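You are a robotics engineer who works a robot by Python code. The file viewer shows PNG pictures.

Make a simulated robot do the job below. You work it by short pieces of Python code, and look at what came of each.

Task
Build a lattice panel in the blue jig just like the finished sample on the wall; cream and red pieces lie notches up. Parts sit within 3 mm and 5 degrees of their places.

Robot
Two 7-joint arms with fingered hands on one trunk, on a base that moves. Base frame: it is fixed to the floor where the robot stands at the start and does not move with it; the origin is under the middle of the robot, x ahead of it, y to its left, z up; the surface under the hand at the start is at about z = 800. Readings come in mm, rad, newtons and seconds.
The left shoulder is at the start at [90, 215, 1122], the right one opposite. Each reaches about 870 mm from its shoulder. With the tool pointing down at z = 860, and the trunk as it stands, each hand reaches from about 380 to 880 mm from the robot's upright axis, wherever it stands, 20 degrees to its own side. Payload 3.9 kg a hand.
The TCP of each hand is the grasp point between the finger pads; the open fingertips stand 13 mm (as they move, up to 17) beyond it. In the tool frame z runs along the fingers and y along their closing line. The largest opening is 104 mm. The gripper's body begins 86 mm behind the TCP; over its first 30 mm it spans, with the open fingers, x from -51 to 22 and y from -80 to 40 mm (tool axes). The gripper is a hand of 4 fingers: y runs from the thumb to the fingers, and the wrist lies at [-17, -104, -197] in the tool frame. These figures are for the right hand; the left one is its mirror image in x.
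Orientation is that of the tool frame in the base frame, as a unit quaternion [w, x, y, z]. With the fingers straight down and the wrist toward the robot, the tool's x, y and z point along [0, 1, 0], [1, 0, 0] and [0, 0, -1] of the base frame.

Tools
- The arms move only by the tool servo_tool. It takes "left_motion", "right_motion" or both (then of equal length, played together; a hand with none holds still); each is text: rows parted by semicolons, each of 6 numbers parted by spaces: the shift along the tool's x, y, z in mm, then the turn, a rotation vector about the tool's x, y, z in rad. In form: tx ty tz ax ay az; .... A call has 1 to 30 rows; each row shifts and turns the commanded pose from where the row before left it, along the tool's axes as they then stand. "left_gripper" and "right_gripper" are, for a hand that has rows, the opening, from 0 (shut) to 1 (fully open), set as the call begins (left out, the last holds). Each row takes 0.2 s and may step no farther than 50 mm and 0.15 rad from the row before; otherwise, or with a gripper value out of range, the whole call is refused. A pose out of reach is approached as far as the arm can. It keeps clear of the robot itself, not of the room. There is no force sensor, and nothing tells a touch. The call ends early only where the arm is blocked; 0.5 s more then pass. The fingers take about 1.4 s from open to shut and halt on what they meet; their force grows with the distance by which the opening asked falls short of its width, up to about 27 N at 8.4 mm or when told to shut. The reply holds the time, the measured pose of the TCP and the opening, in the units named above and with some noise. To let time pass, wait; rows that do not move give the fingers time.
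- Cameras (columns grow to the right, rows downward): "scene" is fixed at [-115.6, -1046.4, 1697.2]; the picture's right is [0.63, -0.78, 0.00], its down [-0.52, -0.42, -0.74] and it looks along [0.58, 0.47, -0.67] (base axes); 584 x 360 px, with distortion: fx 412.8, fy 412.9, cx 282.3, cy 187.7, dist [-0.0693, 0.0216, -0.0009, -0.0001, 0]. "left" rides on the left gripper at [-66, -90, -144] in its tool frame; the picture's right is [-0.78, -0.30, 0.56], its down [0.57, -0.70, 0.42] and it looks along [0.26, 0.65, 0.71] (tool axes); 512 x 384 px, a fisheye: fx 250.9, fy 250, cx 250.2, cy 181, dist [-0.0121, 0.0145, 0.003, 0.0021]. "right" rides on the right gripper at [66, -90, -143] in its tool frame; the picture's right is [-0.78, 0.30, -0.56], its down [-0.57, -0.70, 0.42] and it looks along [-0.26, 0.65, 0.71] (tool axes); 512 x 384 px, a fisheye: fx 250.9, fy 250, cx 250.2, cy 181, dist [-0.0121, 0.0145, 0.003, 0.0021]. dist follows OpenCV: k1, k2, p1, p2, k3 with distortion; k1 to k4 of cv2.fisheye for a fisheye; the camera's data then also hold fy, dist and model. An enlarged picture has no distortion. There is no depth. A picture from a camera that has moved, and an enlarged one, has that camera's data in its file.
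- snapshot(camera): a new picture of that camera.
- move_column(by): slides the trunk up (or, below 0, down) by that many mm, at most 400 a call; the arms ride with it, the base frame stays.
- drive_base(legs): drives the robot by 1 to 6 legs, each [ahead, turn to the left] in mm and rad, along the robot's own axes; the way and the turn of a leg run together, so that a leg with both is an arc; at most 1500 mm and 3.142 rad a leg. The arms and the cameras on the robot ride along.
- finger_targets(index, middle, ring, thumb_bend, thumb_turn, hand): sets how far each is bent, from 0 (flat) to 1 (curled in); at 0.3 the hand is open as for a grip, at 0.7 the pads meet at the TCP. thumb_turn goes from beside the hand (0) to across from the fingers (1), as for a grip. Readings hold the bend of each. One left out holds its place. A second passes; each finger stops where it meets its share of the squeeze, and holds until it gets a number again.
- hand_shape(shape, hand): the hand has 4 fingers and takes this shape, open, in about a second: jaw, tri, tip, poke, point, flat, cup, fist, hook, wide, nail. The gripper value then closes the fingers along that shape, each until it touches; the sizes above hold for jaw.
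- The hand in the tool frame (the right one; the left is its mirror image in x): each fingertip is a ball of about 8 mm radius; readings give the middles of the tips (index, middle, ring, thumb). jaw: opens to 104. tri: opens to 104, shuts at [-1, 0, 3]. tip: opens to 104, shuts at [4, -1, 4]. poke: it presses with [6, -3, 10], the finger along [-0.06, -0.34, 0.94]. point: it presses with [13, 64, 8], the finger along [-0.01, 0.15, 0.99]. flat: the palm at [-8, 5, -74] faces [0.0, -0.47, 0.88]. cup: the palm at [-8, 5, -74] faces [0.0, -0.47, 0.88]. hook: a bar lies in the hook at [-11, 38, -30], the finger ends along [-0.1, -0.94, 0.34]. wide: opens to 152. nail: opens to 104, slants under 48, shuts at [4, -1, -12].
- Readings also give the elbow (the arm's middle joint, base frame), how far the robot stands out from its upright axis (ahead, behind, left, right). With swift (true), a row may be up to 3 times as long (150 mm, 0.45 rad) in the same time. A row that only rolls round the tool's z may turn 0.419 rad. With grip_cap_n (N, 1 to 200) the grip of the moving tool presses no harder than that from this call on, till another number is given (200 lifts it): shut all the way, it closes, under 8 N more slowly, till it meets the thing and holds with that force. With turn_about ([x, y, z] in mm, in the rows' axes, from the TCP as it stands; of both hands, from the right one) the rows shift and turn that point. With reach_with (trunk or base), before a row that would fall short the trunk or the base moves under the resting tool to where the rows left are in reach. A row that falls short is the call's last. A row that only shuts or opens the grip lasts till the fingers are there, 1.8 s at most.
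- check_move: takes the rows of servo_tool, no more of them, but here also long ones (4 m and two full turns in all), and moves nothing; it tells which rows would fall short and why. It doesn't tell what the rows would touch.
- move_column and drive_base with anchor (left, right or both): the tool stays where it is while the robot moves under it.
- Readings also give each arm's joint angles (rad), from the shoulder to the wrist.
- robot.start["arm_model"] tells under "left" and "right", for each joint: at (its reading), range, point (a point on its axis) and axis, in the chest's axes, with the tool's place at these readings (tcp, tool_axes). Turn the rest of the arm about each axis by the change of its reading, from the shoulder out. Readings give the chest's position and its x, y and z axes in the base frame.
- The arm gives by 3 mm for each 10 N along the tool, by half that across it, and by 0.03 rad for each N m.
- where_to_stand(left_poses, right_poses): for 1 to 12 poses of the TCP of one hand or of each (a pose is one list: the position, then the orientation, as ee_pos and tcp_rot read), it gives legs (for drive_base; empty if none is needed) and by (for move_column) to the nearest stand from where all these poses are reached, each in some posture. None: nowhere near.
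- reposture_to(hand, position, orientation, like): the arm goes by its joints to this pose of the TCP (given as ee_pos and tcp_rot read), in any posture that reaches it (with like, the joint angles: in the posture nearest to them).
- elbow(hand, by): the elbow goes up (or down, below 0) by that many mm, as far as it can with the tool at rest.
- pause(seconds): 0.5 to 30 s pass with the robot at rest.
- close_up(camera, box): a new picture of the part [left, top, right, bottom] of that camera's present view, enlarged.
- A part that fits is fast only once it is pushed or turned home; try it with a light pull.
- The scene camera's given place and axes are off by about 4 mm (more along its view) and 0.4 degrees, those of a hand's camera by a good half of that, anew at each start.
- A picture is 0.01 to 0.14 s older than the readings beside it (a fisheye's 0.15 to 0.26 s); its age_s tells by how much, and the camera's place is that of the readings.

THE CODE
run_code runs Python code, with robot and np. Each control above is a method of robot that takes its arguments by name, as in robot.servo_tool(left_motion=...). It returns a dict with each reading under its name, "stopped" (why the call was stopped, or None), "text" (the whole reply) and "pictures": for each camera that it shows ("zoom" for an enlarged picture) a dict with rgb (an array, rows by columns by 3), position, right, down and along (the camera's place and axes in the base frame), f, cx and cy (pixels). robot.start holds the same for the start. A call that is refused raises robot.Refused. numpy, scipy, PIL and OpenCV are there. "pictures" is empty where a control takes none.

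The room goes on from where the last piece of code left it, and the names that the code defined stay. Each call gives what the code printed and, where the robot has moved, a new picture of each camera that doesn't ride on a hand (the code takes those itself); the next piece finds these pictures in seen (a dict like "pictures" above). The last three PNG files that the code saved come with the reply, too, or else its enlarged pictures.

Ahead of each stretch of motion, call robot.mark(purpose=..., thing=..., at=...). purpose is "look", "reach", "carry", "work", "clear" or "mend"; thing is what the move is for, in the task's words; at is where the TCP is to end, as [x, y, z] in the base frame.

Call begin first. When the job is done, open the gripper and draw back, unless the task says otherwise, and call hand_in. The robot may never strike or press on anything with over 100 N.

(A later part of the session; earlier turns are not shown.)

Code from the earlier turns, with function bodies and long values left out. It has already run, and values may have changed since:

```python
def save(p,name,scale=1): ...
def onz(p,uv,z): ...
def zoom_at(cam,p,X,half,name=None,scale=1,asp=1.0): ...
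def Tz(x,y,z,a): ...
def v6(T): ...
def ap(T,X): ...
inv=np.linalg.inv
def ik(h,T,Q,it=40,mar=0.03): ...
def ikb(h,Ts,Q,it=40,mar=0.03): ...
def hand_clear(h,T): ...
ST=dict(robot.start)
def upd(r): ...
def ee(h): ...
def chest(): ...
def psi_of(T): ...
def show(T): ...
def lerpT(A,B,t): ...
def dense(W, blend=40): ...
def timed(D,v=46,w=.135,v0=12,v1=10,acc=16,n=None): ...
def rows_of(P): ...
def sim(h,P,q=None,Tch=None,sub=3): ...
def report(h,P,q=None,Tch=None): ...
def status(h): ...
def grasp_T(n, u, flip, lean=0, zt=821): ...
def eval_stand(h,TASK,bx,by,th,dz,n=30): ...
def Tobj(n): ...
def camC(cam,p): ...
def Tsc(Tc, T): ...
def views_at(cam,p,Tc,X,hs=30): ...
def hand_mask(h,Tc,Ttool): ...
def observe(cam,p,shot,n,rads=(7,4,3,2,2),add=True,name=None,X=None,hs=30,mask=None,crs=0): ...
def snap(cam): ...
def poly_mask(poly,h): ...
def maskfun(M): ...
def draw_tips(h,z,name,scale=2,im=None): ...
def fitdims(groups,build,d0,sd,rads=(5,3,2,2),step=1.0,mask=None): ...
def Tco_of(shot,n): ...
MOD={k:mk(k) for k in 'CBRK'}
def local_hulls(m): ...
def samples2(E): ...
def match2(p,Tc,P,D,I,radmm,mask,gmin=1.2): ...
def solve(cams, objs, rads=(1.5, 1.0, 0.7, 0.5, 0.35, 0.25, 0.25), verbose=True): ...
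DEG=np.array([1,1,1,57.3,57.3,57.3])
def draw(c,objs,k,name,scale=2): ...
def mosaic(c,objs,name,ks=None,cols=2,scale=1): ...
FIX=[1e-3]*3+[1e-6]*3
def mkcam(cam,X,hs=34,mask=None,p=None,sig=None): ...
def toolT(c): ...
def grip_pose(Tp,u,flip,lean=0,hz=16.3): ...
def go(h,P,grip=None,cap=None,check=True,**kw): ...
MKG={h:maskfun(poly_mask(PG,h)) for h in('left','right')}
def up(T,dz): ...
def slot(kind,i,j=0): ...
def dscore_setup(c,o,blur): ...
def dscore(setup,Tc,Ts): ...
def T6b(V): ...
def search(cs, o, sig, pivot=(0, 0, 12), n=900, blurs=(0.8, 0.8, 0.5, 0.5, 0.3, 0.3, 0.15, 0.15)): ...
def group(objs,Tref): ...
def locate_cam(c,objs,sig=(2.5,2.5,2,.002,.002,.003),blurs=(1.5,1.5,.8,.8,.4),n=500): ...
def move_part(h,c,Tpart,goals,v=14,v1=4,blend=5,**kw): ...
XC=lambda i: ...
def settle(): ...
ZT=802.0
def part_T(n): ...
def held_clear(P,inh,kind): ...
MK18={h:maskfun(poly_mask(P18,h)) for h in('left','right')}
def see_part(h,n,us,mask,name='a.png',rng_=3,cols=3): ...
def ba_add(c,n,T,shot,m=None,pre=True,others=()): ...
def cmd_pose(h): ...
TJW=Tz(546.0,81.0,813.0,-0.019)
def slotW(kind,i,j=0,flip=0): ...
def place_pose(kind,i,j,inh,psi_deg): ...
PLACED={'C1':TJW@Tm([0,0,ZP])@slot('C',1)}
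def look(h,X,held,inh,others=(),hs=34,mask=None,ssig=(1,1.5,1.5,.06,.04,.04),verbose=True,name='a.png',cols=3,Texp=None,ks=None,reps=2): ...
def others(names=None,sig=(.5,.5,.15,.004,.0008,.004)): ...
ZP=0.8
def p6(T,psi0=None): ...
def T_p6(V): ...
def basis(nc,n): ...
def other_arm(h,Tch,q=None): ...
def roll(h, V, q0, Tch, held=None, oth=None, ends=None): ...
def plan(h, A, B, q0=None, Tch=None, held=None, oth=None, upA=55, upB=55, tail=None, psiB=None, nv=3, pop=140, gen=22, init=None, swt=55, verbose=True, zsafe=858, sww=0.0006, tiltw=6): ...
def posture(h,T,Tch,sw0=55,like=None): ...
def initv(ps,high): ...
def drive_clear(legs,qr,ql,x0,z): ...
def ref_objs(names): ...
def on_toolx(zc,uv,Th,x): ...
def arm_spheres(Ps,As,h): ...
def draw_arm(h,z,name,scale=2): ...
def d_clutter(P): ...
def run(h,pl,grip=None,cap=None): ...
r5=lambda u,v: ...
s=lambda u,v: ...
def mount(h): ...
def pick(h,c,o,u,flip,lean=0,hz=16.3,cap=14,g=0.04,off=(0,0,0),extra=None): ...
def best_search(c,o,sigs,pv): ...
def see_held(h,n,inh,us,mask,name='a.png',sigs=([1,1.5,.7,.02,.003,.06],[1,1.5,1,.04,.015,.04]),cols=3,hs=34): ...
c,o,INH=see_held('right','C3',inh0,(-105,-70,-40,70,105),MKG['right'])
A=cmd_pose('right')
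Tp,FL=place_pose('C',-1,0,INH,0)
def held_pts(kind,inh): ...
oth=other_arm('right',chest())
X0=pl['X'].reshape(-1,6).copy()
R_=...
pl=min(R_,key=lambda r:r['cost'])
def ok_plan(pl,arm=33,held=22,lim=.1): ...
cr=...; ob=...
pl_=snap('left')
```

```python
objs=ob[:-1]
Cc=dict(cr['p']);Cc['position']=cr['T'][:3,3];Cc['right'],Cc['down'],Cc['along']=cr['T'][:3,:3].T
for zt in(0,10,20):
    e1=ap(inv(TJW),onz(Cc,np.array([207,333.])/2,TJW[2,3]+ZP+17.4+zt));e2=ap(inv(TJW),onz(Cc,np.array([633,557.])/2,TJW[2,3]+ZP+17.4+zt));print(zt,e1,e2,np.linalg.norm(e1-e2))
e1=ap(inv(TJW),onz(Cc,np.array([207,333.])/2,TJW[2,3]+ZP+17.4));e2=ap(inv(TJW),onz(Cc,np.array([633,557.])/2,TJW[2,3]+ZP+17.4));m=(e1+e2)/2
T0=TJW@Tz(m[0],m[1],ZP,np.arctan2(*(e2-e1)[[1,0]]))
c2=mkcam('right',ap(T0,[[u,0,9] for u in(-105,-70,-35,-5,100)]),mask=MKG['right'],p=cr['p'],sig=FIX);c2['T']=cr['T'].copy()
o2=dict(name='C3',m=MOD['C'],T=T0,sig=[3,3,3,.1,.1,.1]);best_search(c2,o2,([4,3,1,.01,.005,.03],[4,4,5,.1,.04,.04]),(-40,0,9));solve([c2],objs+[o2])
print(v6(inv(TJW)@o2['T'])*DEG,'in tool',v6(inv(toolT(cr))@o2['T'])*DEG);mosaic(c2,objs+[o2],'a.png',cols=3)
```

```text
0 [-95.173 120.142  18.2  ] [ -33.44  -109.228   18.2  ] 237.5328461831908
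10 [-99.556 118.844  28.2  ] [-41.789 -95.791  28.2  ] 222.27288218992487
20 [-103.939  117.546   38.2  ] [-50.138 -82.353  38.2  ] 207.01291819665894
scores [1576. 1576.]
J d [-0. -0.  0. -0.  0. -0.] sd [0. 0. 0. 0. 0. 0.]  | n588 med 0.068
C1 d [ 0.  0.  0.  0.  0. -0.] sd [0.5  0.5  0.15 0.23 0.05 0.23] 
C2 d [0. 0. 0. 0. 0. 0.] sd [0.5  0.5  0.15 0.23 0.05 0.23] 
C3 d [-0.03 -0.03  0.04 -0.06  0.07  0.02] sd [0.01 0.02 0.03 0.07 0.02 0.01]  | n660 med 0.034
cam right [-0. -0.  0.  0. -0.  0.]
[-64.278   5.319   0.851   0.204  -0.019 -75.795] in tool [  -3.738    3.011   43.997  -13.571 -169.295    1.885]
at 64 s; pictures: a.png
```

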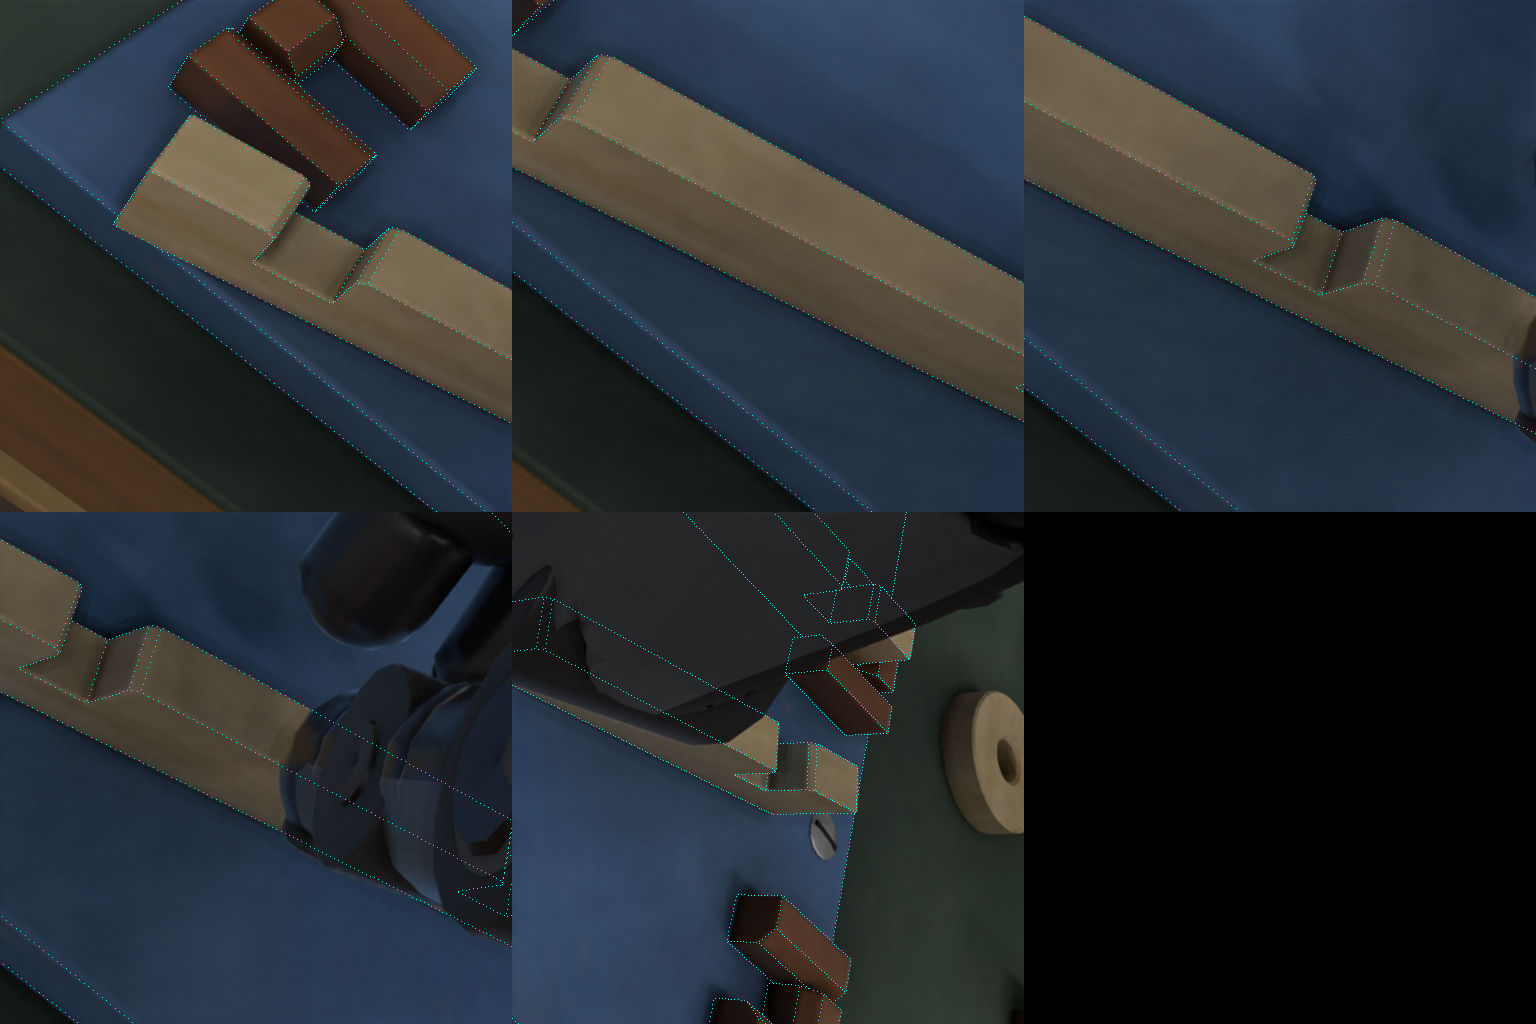

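```python
Tg=grip_pose(o2['T'],-1.5,0,0,15.0);print(show(Tg),show(toolT(cr)))
robot.mark(purpose='mend',thing='third cream rail',at=[float(v) for v in Tg[:3,3]])
Tt=toolT(cr);P=timed(dense([Tt,up(Tg,24),Tg],6),v=14,w=.08,v0=8,v1=5);report('right',P)
go('right',P,grip=0.18)
upd(robot.servo_tool(right_motion='0 0 0 0 0 0',right_gripper=0.0,grip_cap_n=9));status('right');print(ST['right_fingertips'])
inh0=inv(Tg)@o2['T']
c,o,INH=see_held('right','C3',inh0,(-105,-70,-35,70,105),MKG['right'])
```

```text
[481.46,88.96,828.85] psi 13.12 tilt -0.16,0.10 [478.28,98.72,856.53] psi 3.92 tilt 0.31,-10.11
right rows 6 ik True arm clear 81 bench hand (167, 'lsign') lim 0.29 q [ 1.329  0.196 -1.6    1.482  0.747 -1.56   2.114] swivel [86.]
right [480.30,90.80,827.60] psi 13.07 tilt -0.30,-0.20 gap 16.6 q [ 1.332  0.187 -1.606  1.47   0.75  -1.559  2.115] sw [86.] chest [124.5, -337.7, 1177.9] t 65.6
right [480.40,90.60,828.00] psi 13.07 tilt -0.30,-0.20 gap 0.4 q [ 1.332  0.187 -1.606  1.47   0.75  -1.559  2.115] sw [86.] chest [124.6, -337.9, 1177.9] t 66.7
[[7.3, 9.6, 4.7], [-11.4, 10.4, 4.4], [-29.4, -6.8, -55.6], [0.2, -10.0, 2.9]]
scores [2126. 2127.]
C3 d [-0.01 -0.   -0.02 -0.02  0.01  0.01] sd [0.01 0.02 0.02 0.07 0.01 0.01]  | n715 med 0.036
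cam right [ 0. -0. -0.  0.  0. -0.]
in hand change [ 1.03  -1.086 -0.066 -1.108  0.058 -0.367] grip point [-1.043 -0.835  2.567]
at 67 s; pictures: scene, a.png
```

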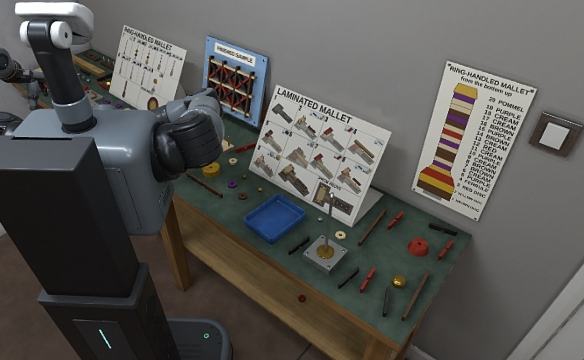

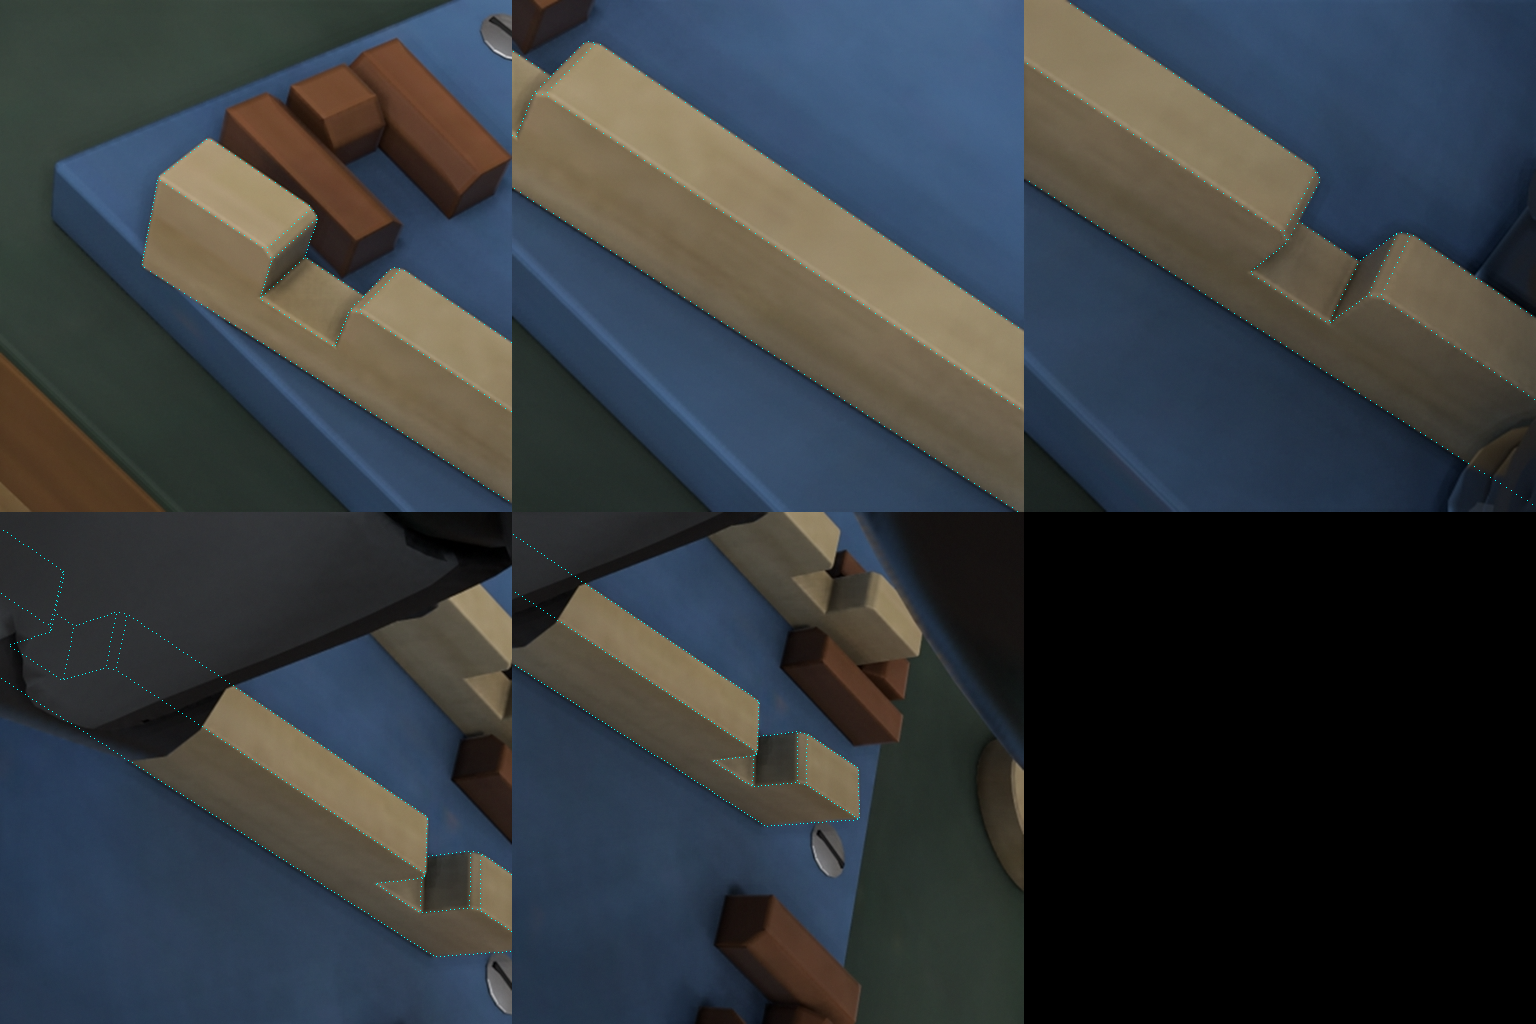

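```python
Tp,FL=place_pose('C',-1,0,INH,0);GOAL=slotW('C',-1,0,FL)
robot.mark(purpose='carry',thing='third cream rail',at=[float(v) for v in Tp[:3,3]])
Tt=toolT(c);P=timed(dense([Tt,up(Tt,21),up(Tp,21),up(Tp,17)],[6,2]),v=12,w=.07,v0=5,v1=5,acc=8)
go('right',P);settle();print(ST['right_fingertips'])
X=ap(TJW,[[-68,115,10],[0,115,8],[-68,75,20],[-68,35,20],[-68,-105,15],[0,-115,8],[0,50,8]])
cr,ob=look('right',X,'C3',INH,others(['C1','C2']),mask=MKG['right'],Texp=P[-1]);oh=ob[-1]
print('part vs slot',v6(inv(GOAL)@oh['T'])*DEG)
```

```text
right [479.60,84.10,847.40] psi -0.81 tilt -0.73,-0.08 gap 2.3 q [ 1.347  0.127 -1.543  1.415  0.833 -1.73   2.272] sw [84.] chest [125.1, -336.6, 1175.2] t 68.6
[[6.8, 10.0, 4.1], [-11.4, 10.4, 4.4], [-29.1, -3.9, -63.6], [-0.5, -10.8, 2.8]]
scores [2061. 2060.]
J d [-0.  0.  0.  0.  0. -0.] sd [0. 0. 0. 0. 0. 0.]  | n976 med 0.084
C1 d [-0.27 -0.28  0.11 -0.14  0.    0.27] sd [0.03 0.15 0.1  0.22 0.04 0.09]  | n32 med 0.021
C2 d [ 0.11  0.25 -0.22  0.19 -0.02  0.01] sd [0.01 0.07 0.06 0.1  0.04 0.04]  | n339 med 0.035
C3 d [ 0.13  0.08 -0.09  0.21  0.03  0.03] sd [0.02 0.02 0.03 0.08 0.02 0.01]  | n618 med 0.047
cam right [ 0.11  0.24  0.09  0.04 -0.01  0.01]
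in hand change [ 0.473  0.477  1.008 -2.937 -1.116  1.998]
tool vs expected [-0.702  0.211  0.461  0.286 -0.023 -0.043]
part vs slot [ 1.18   0.633 17.555 -3.223 -1.139  2.043]
at 69 s; pictures: scene, a.png
```

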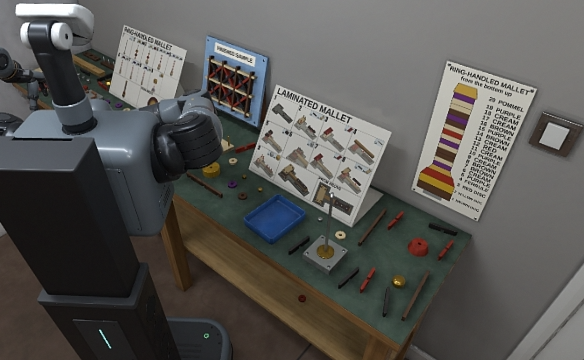

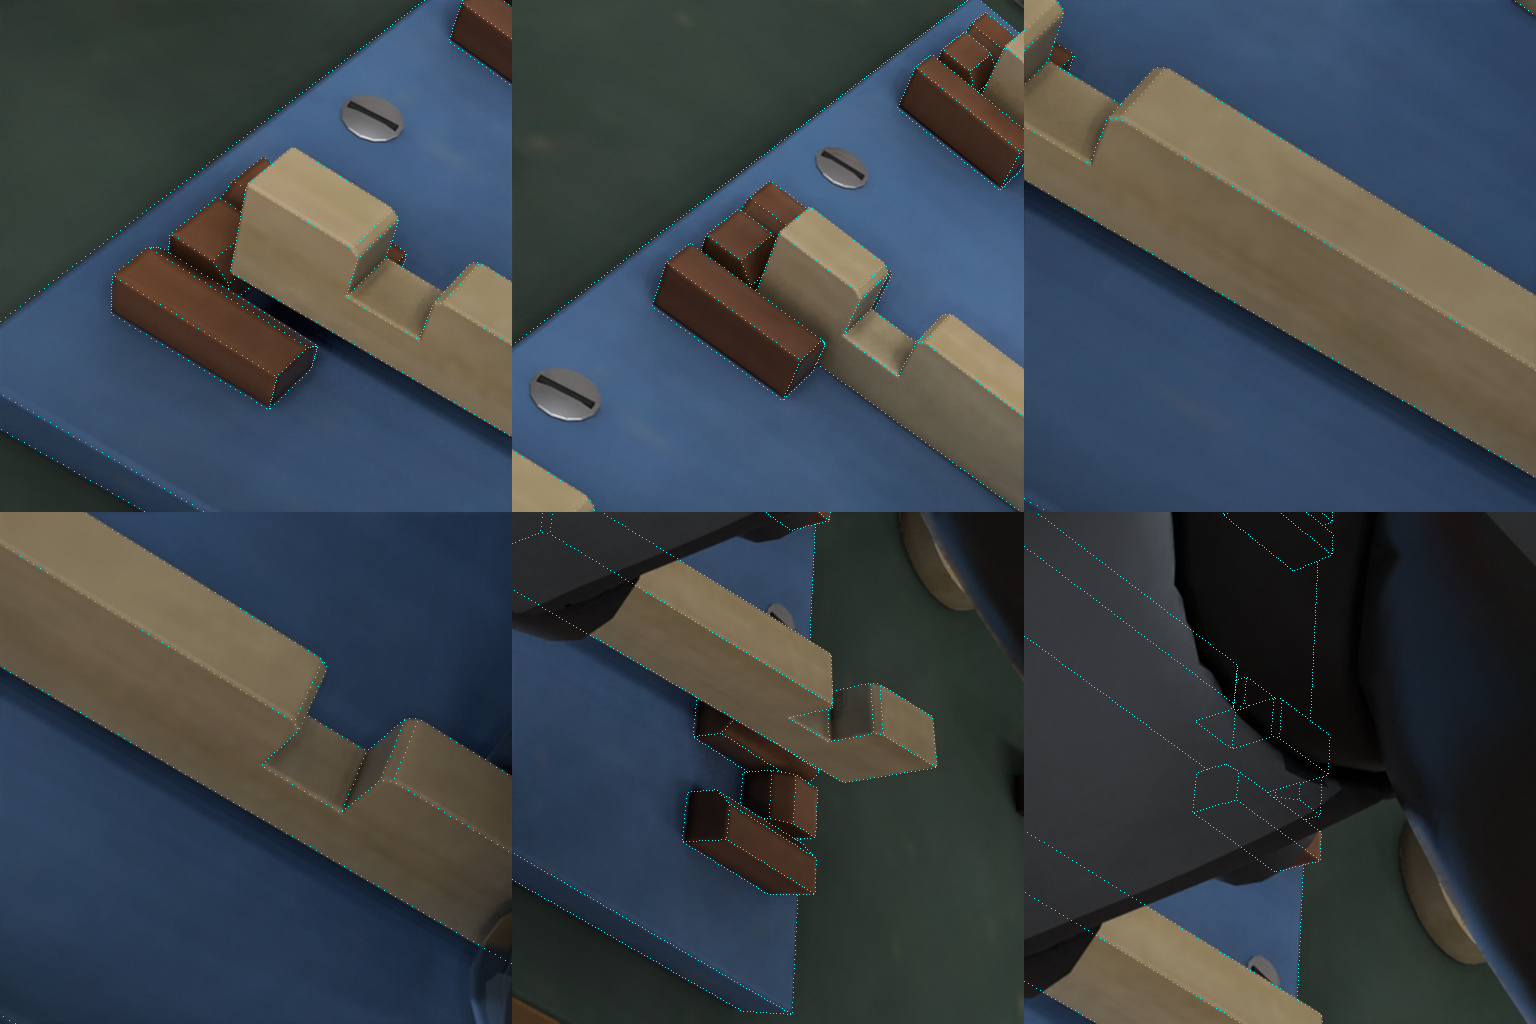

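```python
def err_ends(GOAL,T,L):
    d=ap(inv(GOAL)@T,[[-L,0,0],[L,0,0]])-[[-L,0,0],[L,0,0]];return d
INH,Texp=move_part('right',cr,oh['T'],[up(GOAL,11.5),up(GOAL,5.5)],v=6,v1=4,blend=1.5);settle()
cr,ob=look('right',X,'C3',INH,others(['C1','C2']),mask=MKG['right'],Texp=Texp,name=None,verbose=False);oh=ob[-1]
d=err_ends(GOAL,oh['T'],119);print('part vs slot',v6(inv(GOAL)@oh['T'])*DEG,d)
if np.abs(d[:,:2]).max()<1.5 and d[:,2].max()<7.5:
    INH,Texp=move_part('right',cr,oh['T'],[up(GOAL,0)],v=4,v1=3);settle()
    cr,ob=look('right',X,'C3',INH,others(['C1','C2']),mask=MKG['right'],Texp=Texp,verbose=False);oh=ob[-1]
    d=err_ends(GOAL,oh['T'],119);print('part vs slot',v6(inv(GOAL)@oh['T'])*DEG,d)
```

```text
right [478.70,86.70,834.30] psi -2.55 tilt -3.86,1.22 gap 2.2 q [ 1.335  0.084 -1.581  1.372  0.792 -1.738  2.328] sw [84.] chest [125.3, -336.7, 1175.2] t 70.0
scores [2175. 2175.]
in hand change [-0.282  0.002 -0.091  0.541  0.317 -0.737]
tool vs expected [ 1.262  0.421 -0.541  0.107  0.113 -0.275]
part vs slot [-1.547  0.407  5.997  0.441  0.414 -0.453] [[-1.54   1.345  6.86 ]
 [-1.554 -0.531  5.134]]
at 71 s; pictures: scene, 486_zoom.png, 487_zoom.png, 488_zoom.png
```

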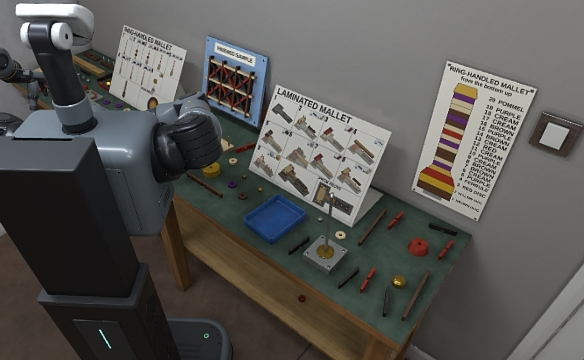

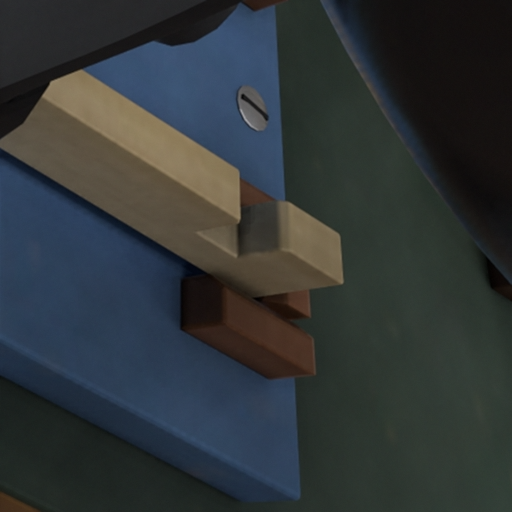

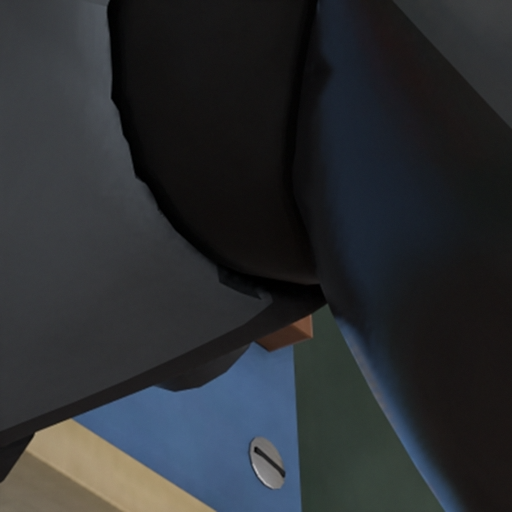

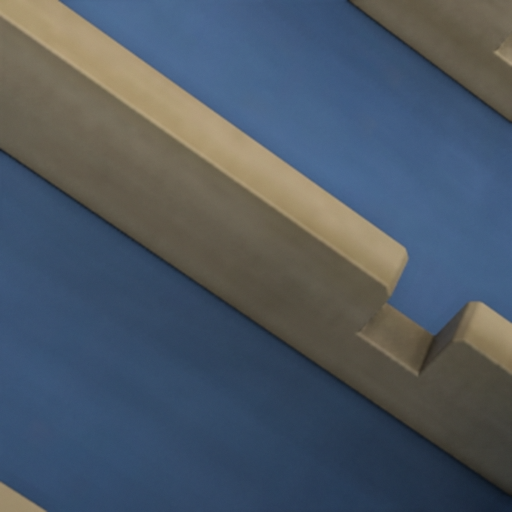

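```python
HIST=[]
_go=go
def go(h,P,grip=None,cap=None,check=True,**kw):
    A=cmd_pose(h) if False else ee(h);Pw=[A@inv(P[0])@T for T in P];q0=np.array(ST[h+'_joint angles']);Tch=chest()
    q0=ik(h,inv(Tch)@A,q0,it=6,mar=0)[0][0];Q=np.r_[q0[None],sim(h,Pw,q0,Tch,sub=2)[0]]
    r=_go(h,P,grip,cap,check,**kw);HIST.append(dict(k='move',h=h,dQ=np.diff(Q,axis=0),q=Q[-1],D=inv(P[0])@P[-1]));return r
_look=look
def look(h,*a,**k):
    c,objs=_look(h,*a,**k);HIST.append(dict(k='look',h=h,T=toolT(c)));return c,objs
HIST.append(dict(k='look',h='right',T=toolT(cr)))
INH,Texp=move_part('right',cr,oh['T'],[up(GOAL,4.5),up(GOAL,0)],v=4,v1=3,blend=1);settle()
cr,ob=look('right',X,'C3',INH,others(['C1','C2']),mask=MKG['right'],Texp=Texp,verbose=False,name=None);oh=ob[-1]
d=err_ends(GOAL,oh['T'],119);print('part vs slot',v6(inv(GOAL)@oh['T'])*DEG,d)
if d[:,2].max()<1.5:
    robot.mark(purpose='clear',thing='third cream rail',at=[float(v) for v in up(toolT(cr),60)[:3,3]])
    upd(robot.servo_tool(right_motion='0 0 0 0 0 0',right_gripper=0.18));status('right');print(ST['right_fingertips'])
    PLACED['C3']=GOAL.copy()
    cr,ob=look('right',X,None,None,others(sig=(.6,.6,.4,.02,.002,.005)),mask=MK18['right'])
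```

```text
right [476.80,84.90,827.90] psi -2.22 tilt -3.63,0.96 gap 2.2 q [ 1.325  0.084 -1.59   1.37   0.785 -1.73   2.325] sw [84.] chest [125.2, -336.6, 1175.2] t 71.4
scores [2099. 2099.]
in hand change [-0.035 -0.006  0.051  0.076 -0.305 -0.101]
tool vs expected [-0.27  -0.227  0.06  -0.203  0.233  0.05 ]
part vs slot [ 0.173 -0.184 -0.036  0.282 -0.072 -0.14 ] [[ 0.173  0.107 -0.185]
 [ 0.172 -0.475  0.114]]
right [476.70,84.80,827.90] psi -2.22 tilt -3.63,0.96 gap 17.0 q [ 1.325  0.084 -1.59   1.37   0.785 -1.73   2.325] sw [84.] chest [125.1, -336.6, 1175.2] t 73.3
[[8.3, 17.6, 3.4], [-10.7, 16.9, 4.0], [-30.2, -6.6, -55.5], [-0.4, -17.3, 3.6]]
J d [-0.  0.  0.  0.  0. -0.] sd [0. 0. 0. 0. 0. 0.]  | n952 med 0.054
C1 d [-0.26 -0.17  0.18 -1.56 -0.01  0.06] sd [0.03 0.22 0.15 0.41 0.09 0.15]  | n46 med 0.018
C2 d [ 0.08  0.38 -0.28  0.37 -0.    0.05] sd [0.01 0.1  0.08 0.11 0.06 0.07]  | n328 med 0.037
C3 d [ 0.13 -0.29 -0.15  0.42 -0.05 -0.08] sd [0.02 0.03 0.03 0.08 0.02 0.01]  | n552 med 0.038
cam right [-0.24  0.58 -0.02  0.1   0.07  0.05]
at 73 s; pictures: scene, a.png
```

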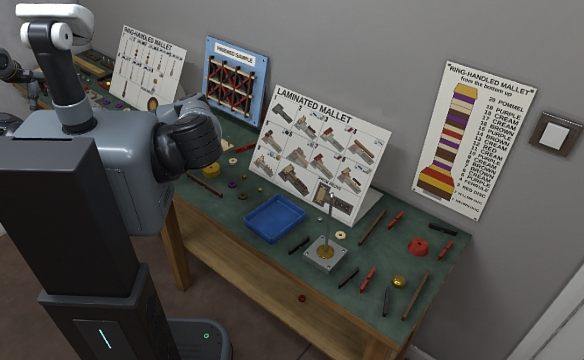

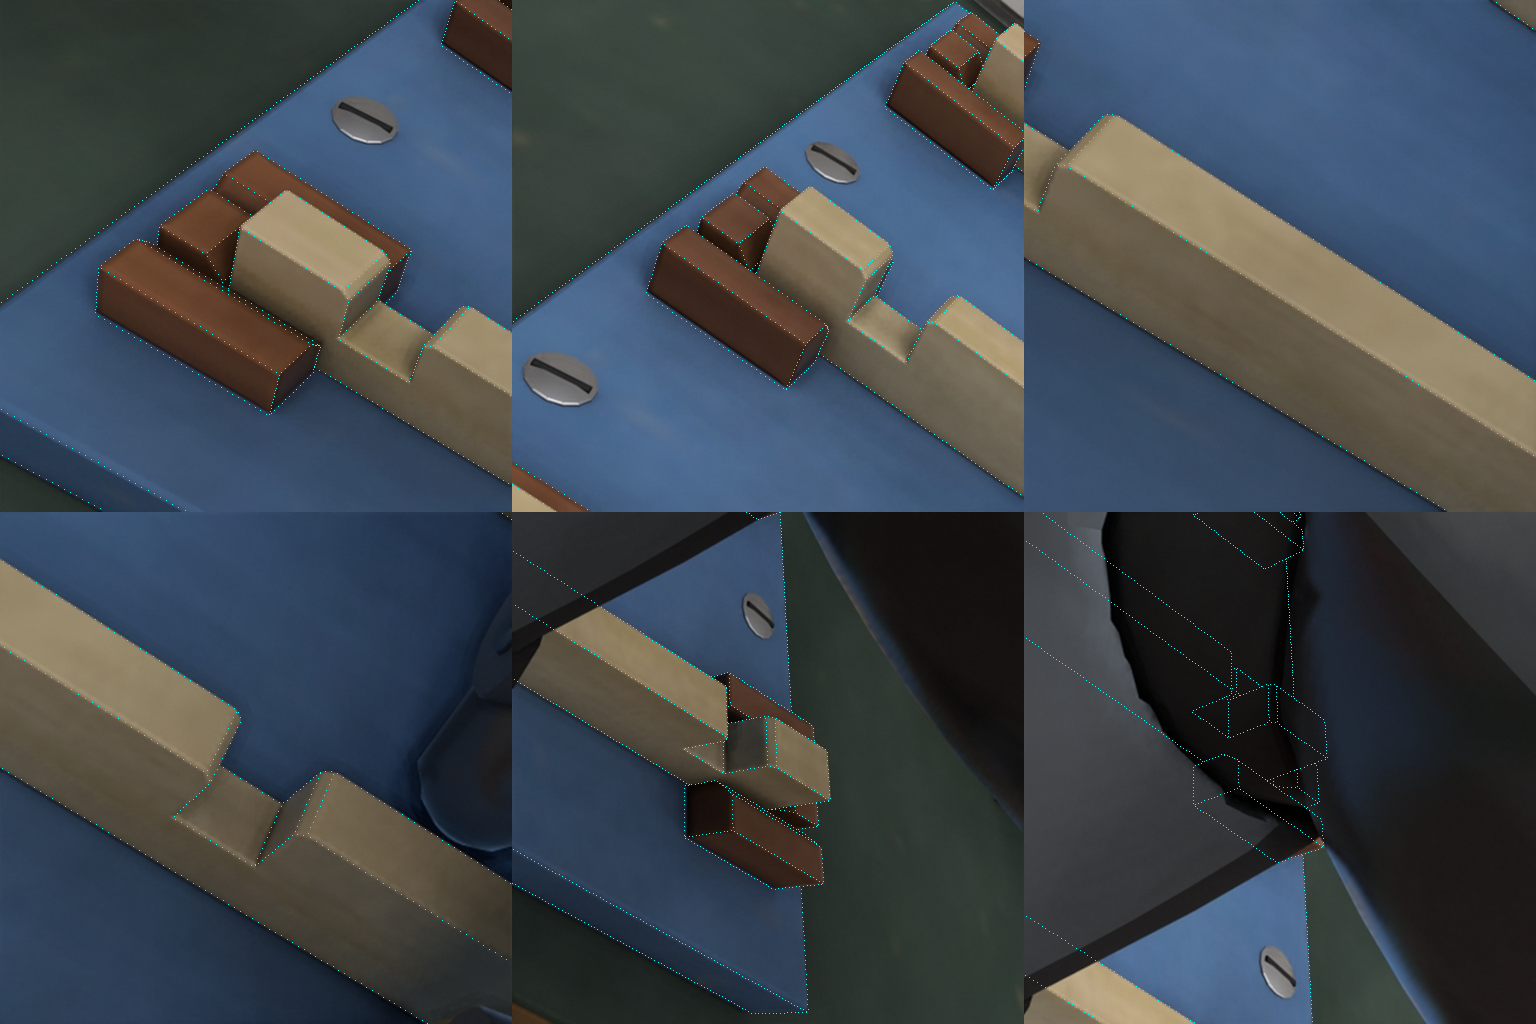

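```python
def flat(T):
    L=inv(TJW)@T;return TJW@Tz(L[0,3],L[1,3],ZP,np.arctan2(L[1,0],L[0,0]))
def commit(objs,thr=.12):
    for o in objs:
        if o['name'] in PLACED and o['sd'][0]<thr and o['sd'][1]<thr:PLACED[o['name']]=flat(o['T'])
commit(ob)
def showplaced():
    for n,T in PLACED.items():
        L=inv(TJW)@T;print(n,np.round(L[:2,3],2),round(np.degrees(np.arctan2(L[1,0],L[0,0])),2),end='; ')
    print()
showplaced()
A=cmd_pose('right');oth=other_arm('right',chest())
Tg=grip_pose(part_T('B1'),-29,0,0,15);print(show(Tg))
R_=[plan('right',A,up(Tg,38),oth=oth,tail=Tg,upA=55,upB=35,psiB=np.pi,nv=2,gen=24,tiltw=25) for k in range(2)];pl=min(R_,key=lambda r:r['cost']);print(pl['q'],pl['X'].reshape(-1,6))
inh=inv(Tg)@part_T('B1');Tp,_=place_pose('B',-.5,0,inh,89);print(show(Tp))
p2=plan('right',Tg,up(Tp,30),q0=pl['q'],held=held_pts('B',inh),oth=oth,tail=Tp,upA=55,upB=35,psiB=np.pi/2,nv=2,gen=20,tiltw=25);print(p2['q'])
```

```text
C1 [68.  0.] 90.0; C2 [ 0.82 -0.08] -89.84; C3 [-68.29  -0.13] -90.08; 
[513.17,-246.70,816.84] psi 178.66 tilt 0.00,0.00
cost 10.3 rows 28 arm 67 hand 108 clut 35 self 74 lim 0.23(j6) err 0.009 sw 90 zmax 1048 tilt 6
cost 10.3 rows 28 arm 67 hand 108 clut 35 self 73 lim 0.23(j6) err 0.009 sw 90 zmax 1050 tilt 6
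[ 0.759  1.216 -1.061  2.136  1.888 -1.337 -1.54 ] [[ 503.278  101.819 1093.411    1.175    0.15     0.039]
 [ 510.644  -66.653 1003.898    2.157    0.056    0.042]]
[516.36,47.56,828.80] psi 88.91 tilt 0.00,0.00
cost 4.8 rows 16 arm 67 hand 108 clut 35 self 216 held 31 lim 0.48(j4) err 0.002 sw 71 zmax 893 tilt 1
[ 0.945  0.62  -1.245  1.781  0.775 -0.898  0.524]
at 73 s; pictures: scene
```

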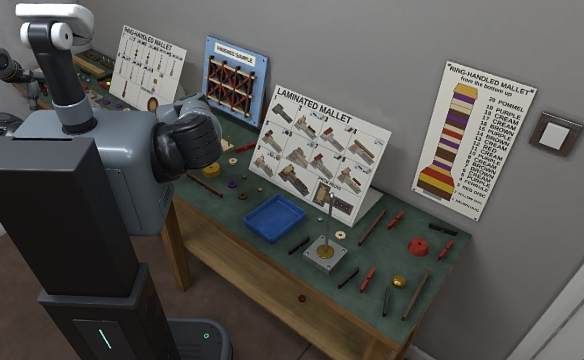

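```python
s8=open('lib8.py').read().replace("c=L*.25+dq*.5","c=L*.2+.007*np.linalg.norm(dV[...,:3],axis=-1).sum(1)+dq*.5").replace('sww=.0006,tiltw=6','sww=.0004,tiltw=22');open('lib8.py','w').write(s8)
_hp=held_pts;exec(s8);held_pts=_hp
def bestplan(h,A,B,inits,**k):
    R=[plan(h,A,B,init=i,verbose=False,**k) for i in inits];print([round(r['cost'],1) for r in R]);p=min(R,key=lambda r:r['cost']);print(p['s'],p['q'],np.round(p['X'].reshape(-1,6),2).tolist());return p
pl=bestplan('right',A,up(Tg,38),[None,None],oth=oth,tail=Tg,upA=55,upB=35,psiB=np.pi,nv=2,gen=24)
if ok_plan(pl):
    robot.mark(purpose='reach',thing='brown bar',at=[float(v) for v in Tg[:3,3]])
    run('right',pl)
    c,o=see_part('right','B1',(-70,-45,35,70),MK18['right']);save(c['p'],'b.png',2)
    print(v6(inv(grip_pose(o['T'],-29,0,0,15))@toolT(c))*DEG, toolT(c)[:3,3]-ee('right')[:3,3])
```

```text
[np.float64(11.8), np.float64(11.8)]
cost 11.8 rows 28 arm 67 hand 108 clut 35 self 93 lim 0.24(j6) err 0.008 sw 104 zmax 898 tilt 9 [ 1.108  1.275 -1.446  2.132  2.038 -1.152 -1.615] [[501.97, 30.63, 900.37, 1.14, 0.21, 0.05], [509.73, -100.56, 897.21, 2.14, 0.11, 0.05]]
right [513.10,-247.90,855.00] psi 178.70 tilt 0.08,-0.08 gap 17.1 q [ 1.152  1.333 -1.396  2.189  2.101 -1.199 -1.585] sw [104.] chest [124.5, -337.1, 1176.1] t 79.4
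predicted q [ 1.158  1.334 -1.4    2.186  2.106 -1.2   -1.587] sw [104.]
B1 d [-0.24 -0.29 -0.05  0.07 -0.06 -0.1 ] sd [1.   1.   0.91 0.05 0.05 0.08]  | n318 med 0.096
cam right [ 0.02 -0.01  0.01 -0.05 -0.12  0.03]
B1 [ 517.031 -217.808  795.449    0.002    0.001    1.545]
[ -0.511   3.944 -44.963   0.188   0.164   0.054] [-0.819  1.143  0.688]
at 80 s; pictures: scene, a.png, b.png
```

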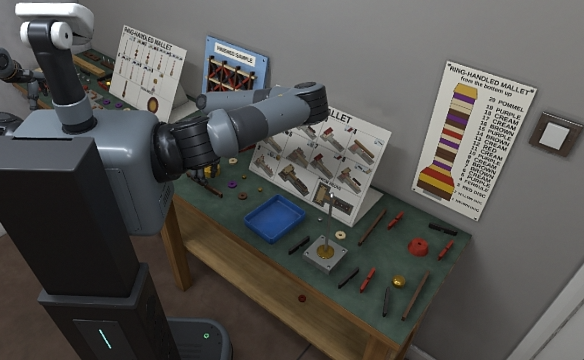

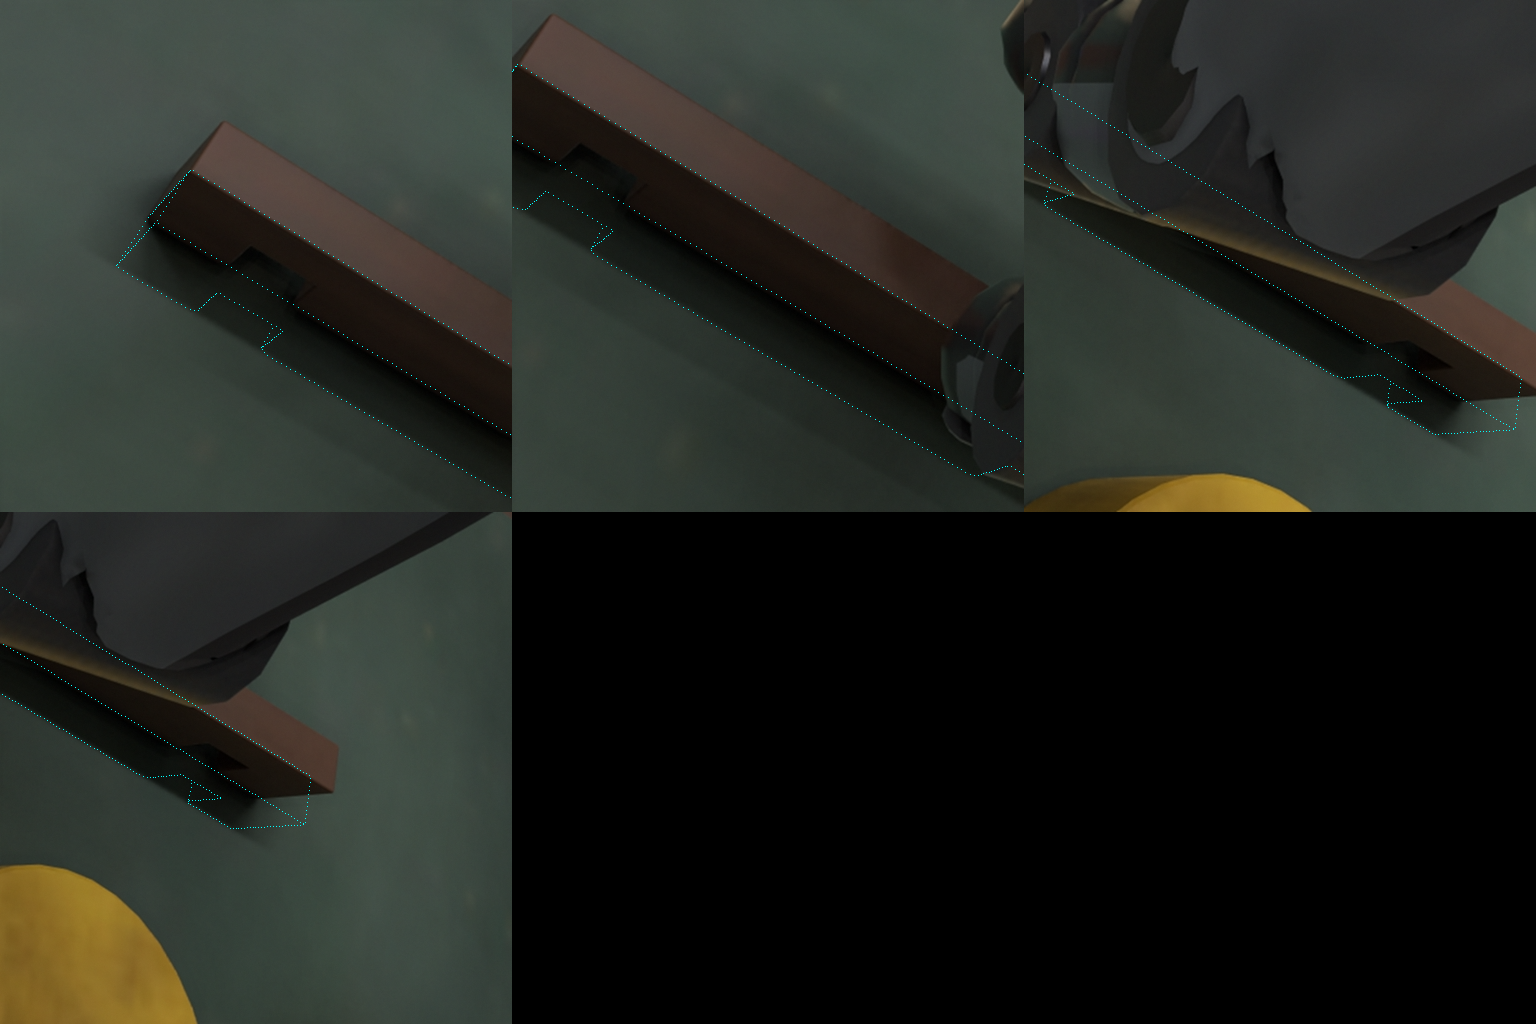

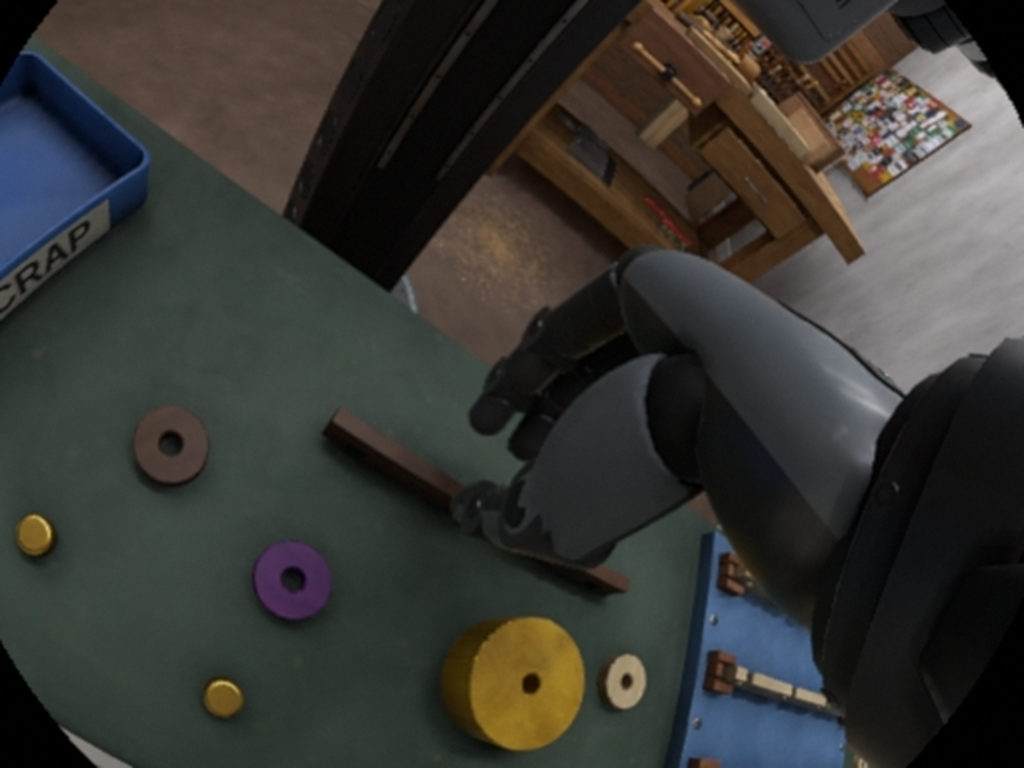

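```python
def best_search(c,o,sigs,pv,cs=None):
    T0=o['T'].copy();R=[];cs=cs or[c]
    for sg in sigs:
        o['T']=T0.copy();small=max(sg[:3])<=1.2 and max(sg[3:])<.03
        search(cs,o,sg,pivot=pv,n=1000,blurs=(.6,.6,.4,.4,.25,.15) if small else(1.2,1.2,.8,.8,.5,.5,.3,.3,.15));R.append(o['T'].copy())
    sc=[sum(dscore(dscore_setup(k,dict(o,T=T),.15),k['T'],T[None])[0] for k in cs) for T in R];o['T']=R[int(np.argmax(sc))];print('scores',np.round(sc))
def see_part(h,n,us,mask,name='a.png',cols=3,T=None):
    T=part_T(n) if T is None else T;c=mkcam(h,ap(T,[[u,0,9] for u in us]),mask=mask);o=dict(name=n,m=MOD[n[0]],T=T.copy(),sig=[4,4,2,.001,.001,.02])
    best_search(c,o,([1.2,1.2,.7,.001,.001,.006],[2,2,.7,.001,.001,.01],[3.5,3.5,1,.001,.001,.015]),(np.mean(us),0,9));solve([c],[o],rads=(.6,.45,.35,.25,.25))
    if name:mosaic(c,[o],name,cols=cols)
    print(n,v6(o['T']),'moved',v6(inv(T)@o['T'])*DEG);o['ok']=abs(o['T'][2,3]-ZT)<2.6 and np.linalg.norm(o['T'][:2,3]-T[:2,3])<5;return c,o
c,o=see_part('right','B1',(-70,-45,35,70),MK18['right'],cols=2)
print(v6(inv(grip_pose(o['T'],-29,0,0,15))@toolT(c))*DEG,o['ok'])
```

```text
scores [665. 664. 664.]
B1 d [ 0.19 -0.08  0.34 -0.02  0.06  0.08] sd [0.99 1.   0.91 0.05 0.05 0.07]  | n424 med 0.061
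cam right [-0.05  0.03  0.06 -0.01  0.07 -0.05]
B1 [ 512.345 -217.646  802.319   -0.001    0.001    1.547] moved [ 0.025  1.502  0.476 -0.032  0.076 -0.008]
[ -0.739  -0.541 -38.326  -0.08   -0.149   0.165] True
at 80 s; pictures: a.png
```

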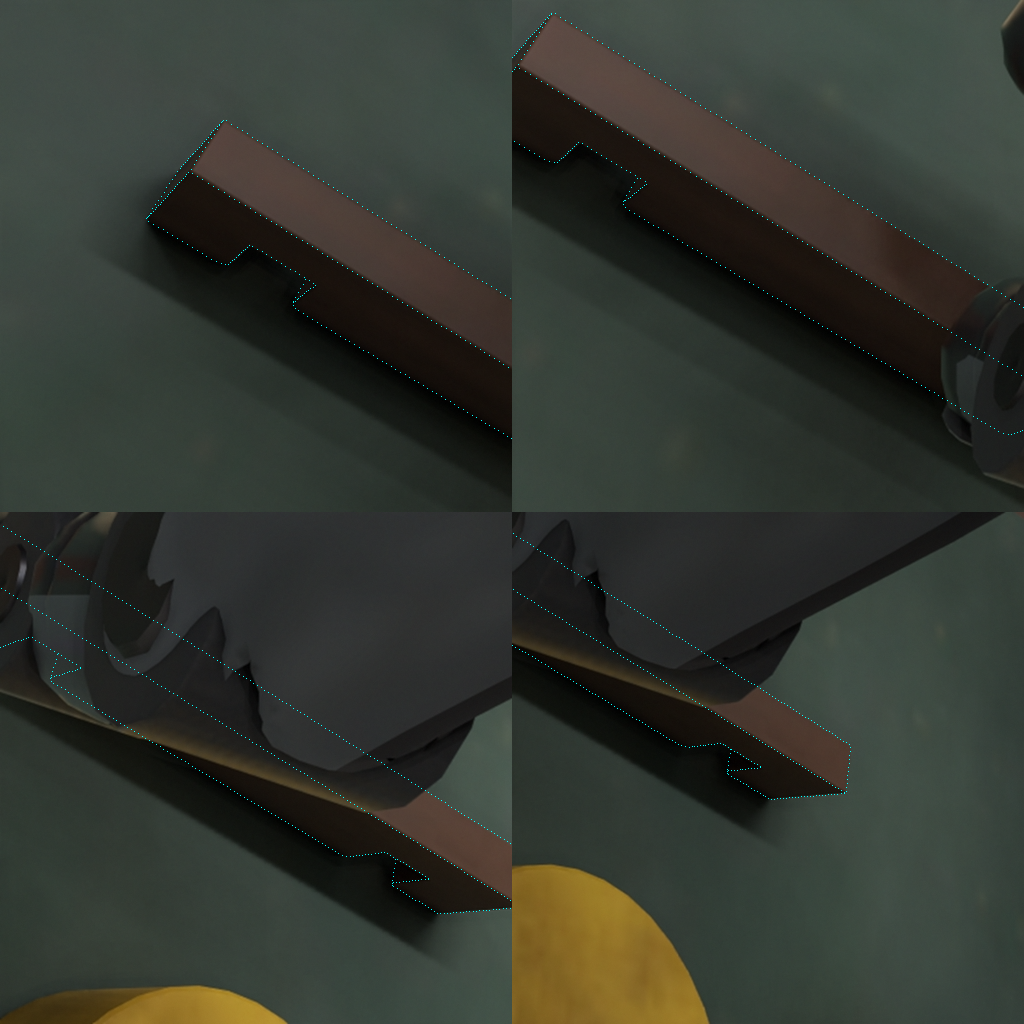

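```python
inh0=pick('right',c,o,-29,0,0,hz=15,cap=9,g=0.0)
c,o,INH=see_held('right','B1',inh0,(-72,-50,45,72),MKG['right'],cols=2,name='b.png')
gp=ap(INH,[-29,0,12.5])
if abs(gp[1])<4 and 0<gp[2]<4.5:
    A=cmd_pose('right');Tp,FL=place_pose('B',-.5,0,INH,89);GOAL=slotW('B',-.5,0,FL)
    pl=bestplan('right',A,up(Tp,30),[None],held=held_pts('B',INH),oth=oth,tail=Tp,upA=55,upB=30,psiB=np.pi/2,nv=2,gen=22)
    if ok_plan(pl):
        robot.mark(purpose='carry',thing='brown bar',at=[float(v) for v in Tp[:3,3]])
        run('right',pl);print(ST['right_fingertips'])
        X=list(ap(GOAL,[[-72,0,25],[-45,0,35],[45,0,35],[70,0,25]]))+list(ap(TJW,[[-68,-105,8],[-68,30,8],[0,-100,8],[-68,110,8]]))
        cr,ob=look('right',X,'B1',INH,others(),mask=MKG['right'],Texp=pl['P'][-1]);oh=ob[-1];save(cr['p'],'c.png',2)
        print('part vs slot',v6(inv(GOAL)@oh['T'])*DEG)
```

```text
right [514.20,-247.90,816.60] psi 179.03 tilt 0.00,0.00 gap 17.1 q [ 1.091  1.271 -1.433  2.129  2.028 -1.161 -1.616] sw [104.] chest [124.6, -336.9, 1176.1] t 81.0
right [514.50,-247.80,816.80] psi 179.03 tilt 0.00,0.00 gap 2.0 q [ 1.091  1.272 -1.433  2.131  2.028 -1.161 -1.616] sw [104.] chest [124.7, -336.9, 1176.1] t 82.1
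[[6.7, 8.1, 4.0], [-11.6, 10.4, 4.5], [-29.9, -7.0, -55.9], [-0.3, -11.5, 2.8]]
scores [769. 771.]
B1 d [-0.01 -0.05  0.05  0.01  0.    0.01] sd [0.04 0.07 0.12 0.1  0.07 0.04]  | n463 med 0.049
cam right [-0. -0.  0.  0. -0.  0.]
in hand change [ 0.273 -1.492 -0.297 -1.855  0.192  0.896] grip point [-0.315 -1.539  2.699]
[np.float64(7.1)]
cost 7.1 rows 16 arm 68 hand 109 clut 37 self 215 held 31 lim 0.44(j4) err 0.003 sw 86 zmax 885 tilt 2 [ 1.147  0.699 -1.498  1.799  0.753 -0.711  0.763] [[508.98, -166.49, 880.06, 2.57, 0.04, -0.04], [511.35, -61.86, 881.89, 2.05, 0.01, -0.03]]
right [515.70,49.80,859.00] psi 88.06 tilt -1.72,-0.31 gap 2.5 q [ 1.199  0.728 -1.482  1.848  0.812 -0.745  0.763] sw [88.] chest [124.6, -337.0, 1176.4] t 85.8
predicted q [ 1.195  0.734 -1.474  1.853  0.814 -0.749  0.755] sw [87.]
[[6.7, 8.1, 4.0], [-11.6, 10.4, 4.5], [-29.8, -4.5, -63.8], [-1.1, -9.9, 3.1]]
scores [1032. 1037.]
J d [ 0.  0. -0.  0.  0. -0.] sd [0. 0. 0. 0. 0. 0.]  | n846 med 0.046
C1 d [-0.18 -0.05  0.06 -0.13  0.    0.33] sd [0.08 0.14 0.13 0.13 0.04 0.08]  | n227 med 0.063
C2 d [-0.07 -0.4   0.1   0.23 -0.04 -0.12] sd [0.02 0.11 0.12 0.11 0.04 0.06]  | n190 med 0.032
C3 d [-0.09 -0.11 -0.14  0.03 -0.02  0.03] sd [0.02 0.02 0.04 0.07 0.02 0.01]  | n700 med 0.051
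B1 d [-0.15 -0.1   0.13  0.12  0.01  0.03] sd [0.04 0.06 0.1  0.09 0.06 0.04]  | n485 med 0.039
cam right [-0.49 -0.05  0.01 -0.    0.1  -0.03]
in hand change [ 0.08   1.529  0.6   -1.28   0.414  0.92 ]
tool vs expected [ 0.006  0.991  0.336  0.016 -0.145 -0.039]
part vs slot [ 0.128  2.544 30.37  -1.3    0.269  0.953]
at 86 s; pictures: scene, b.png, a.png, c.png
```

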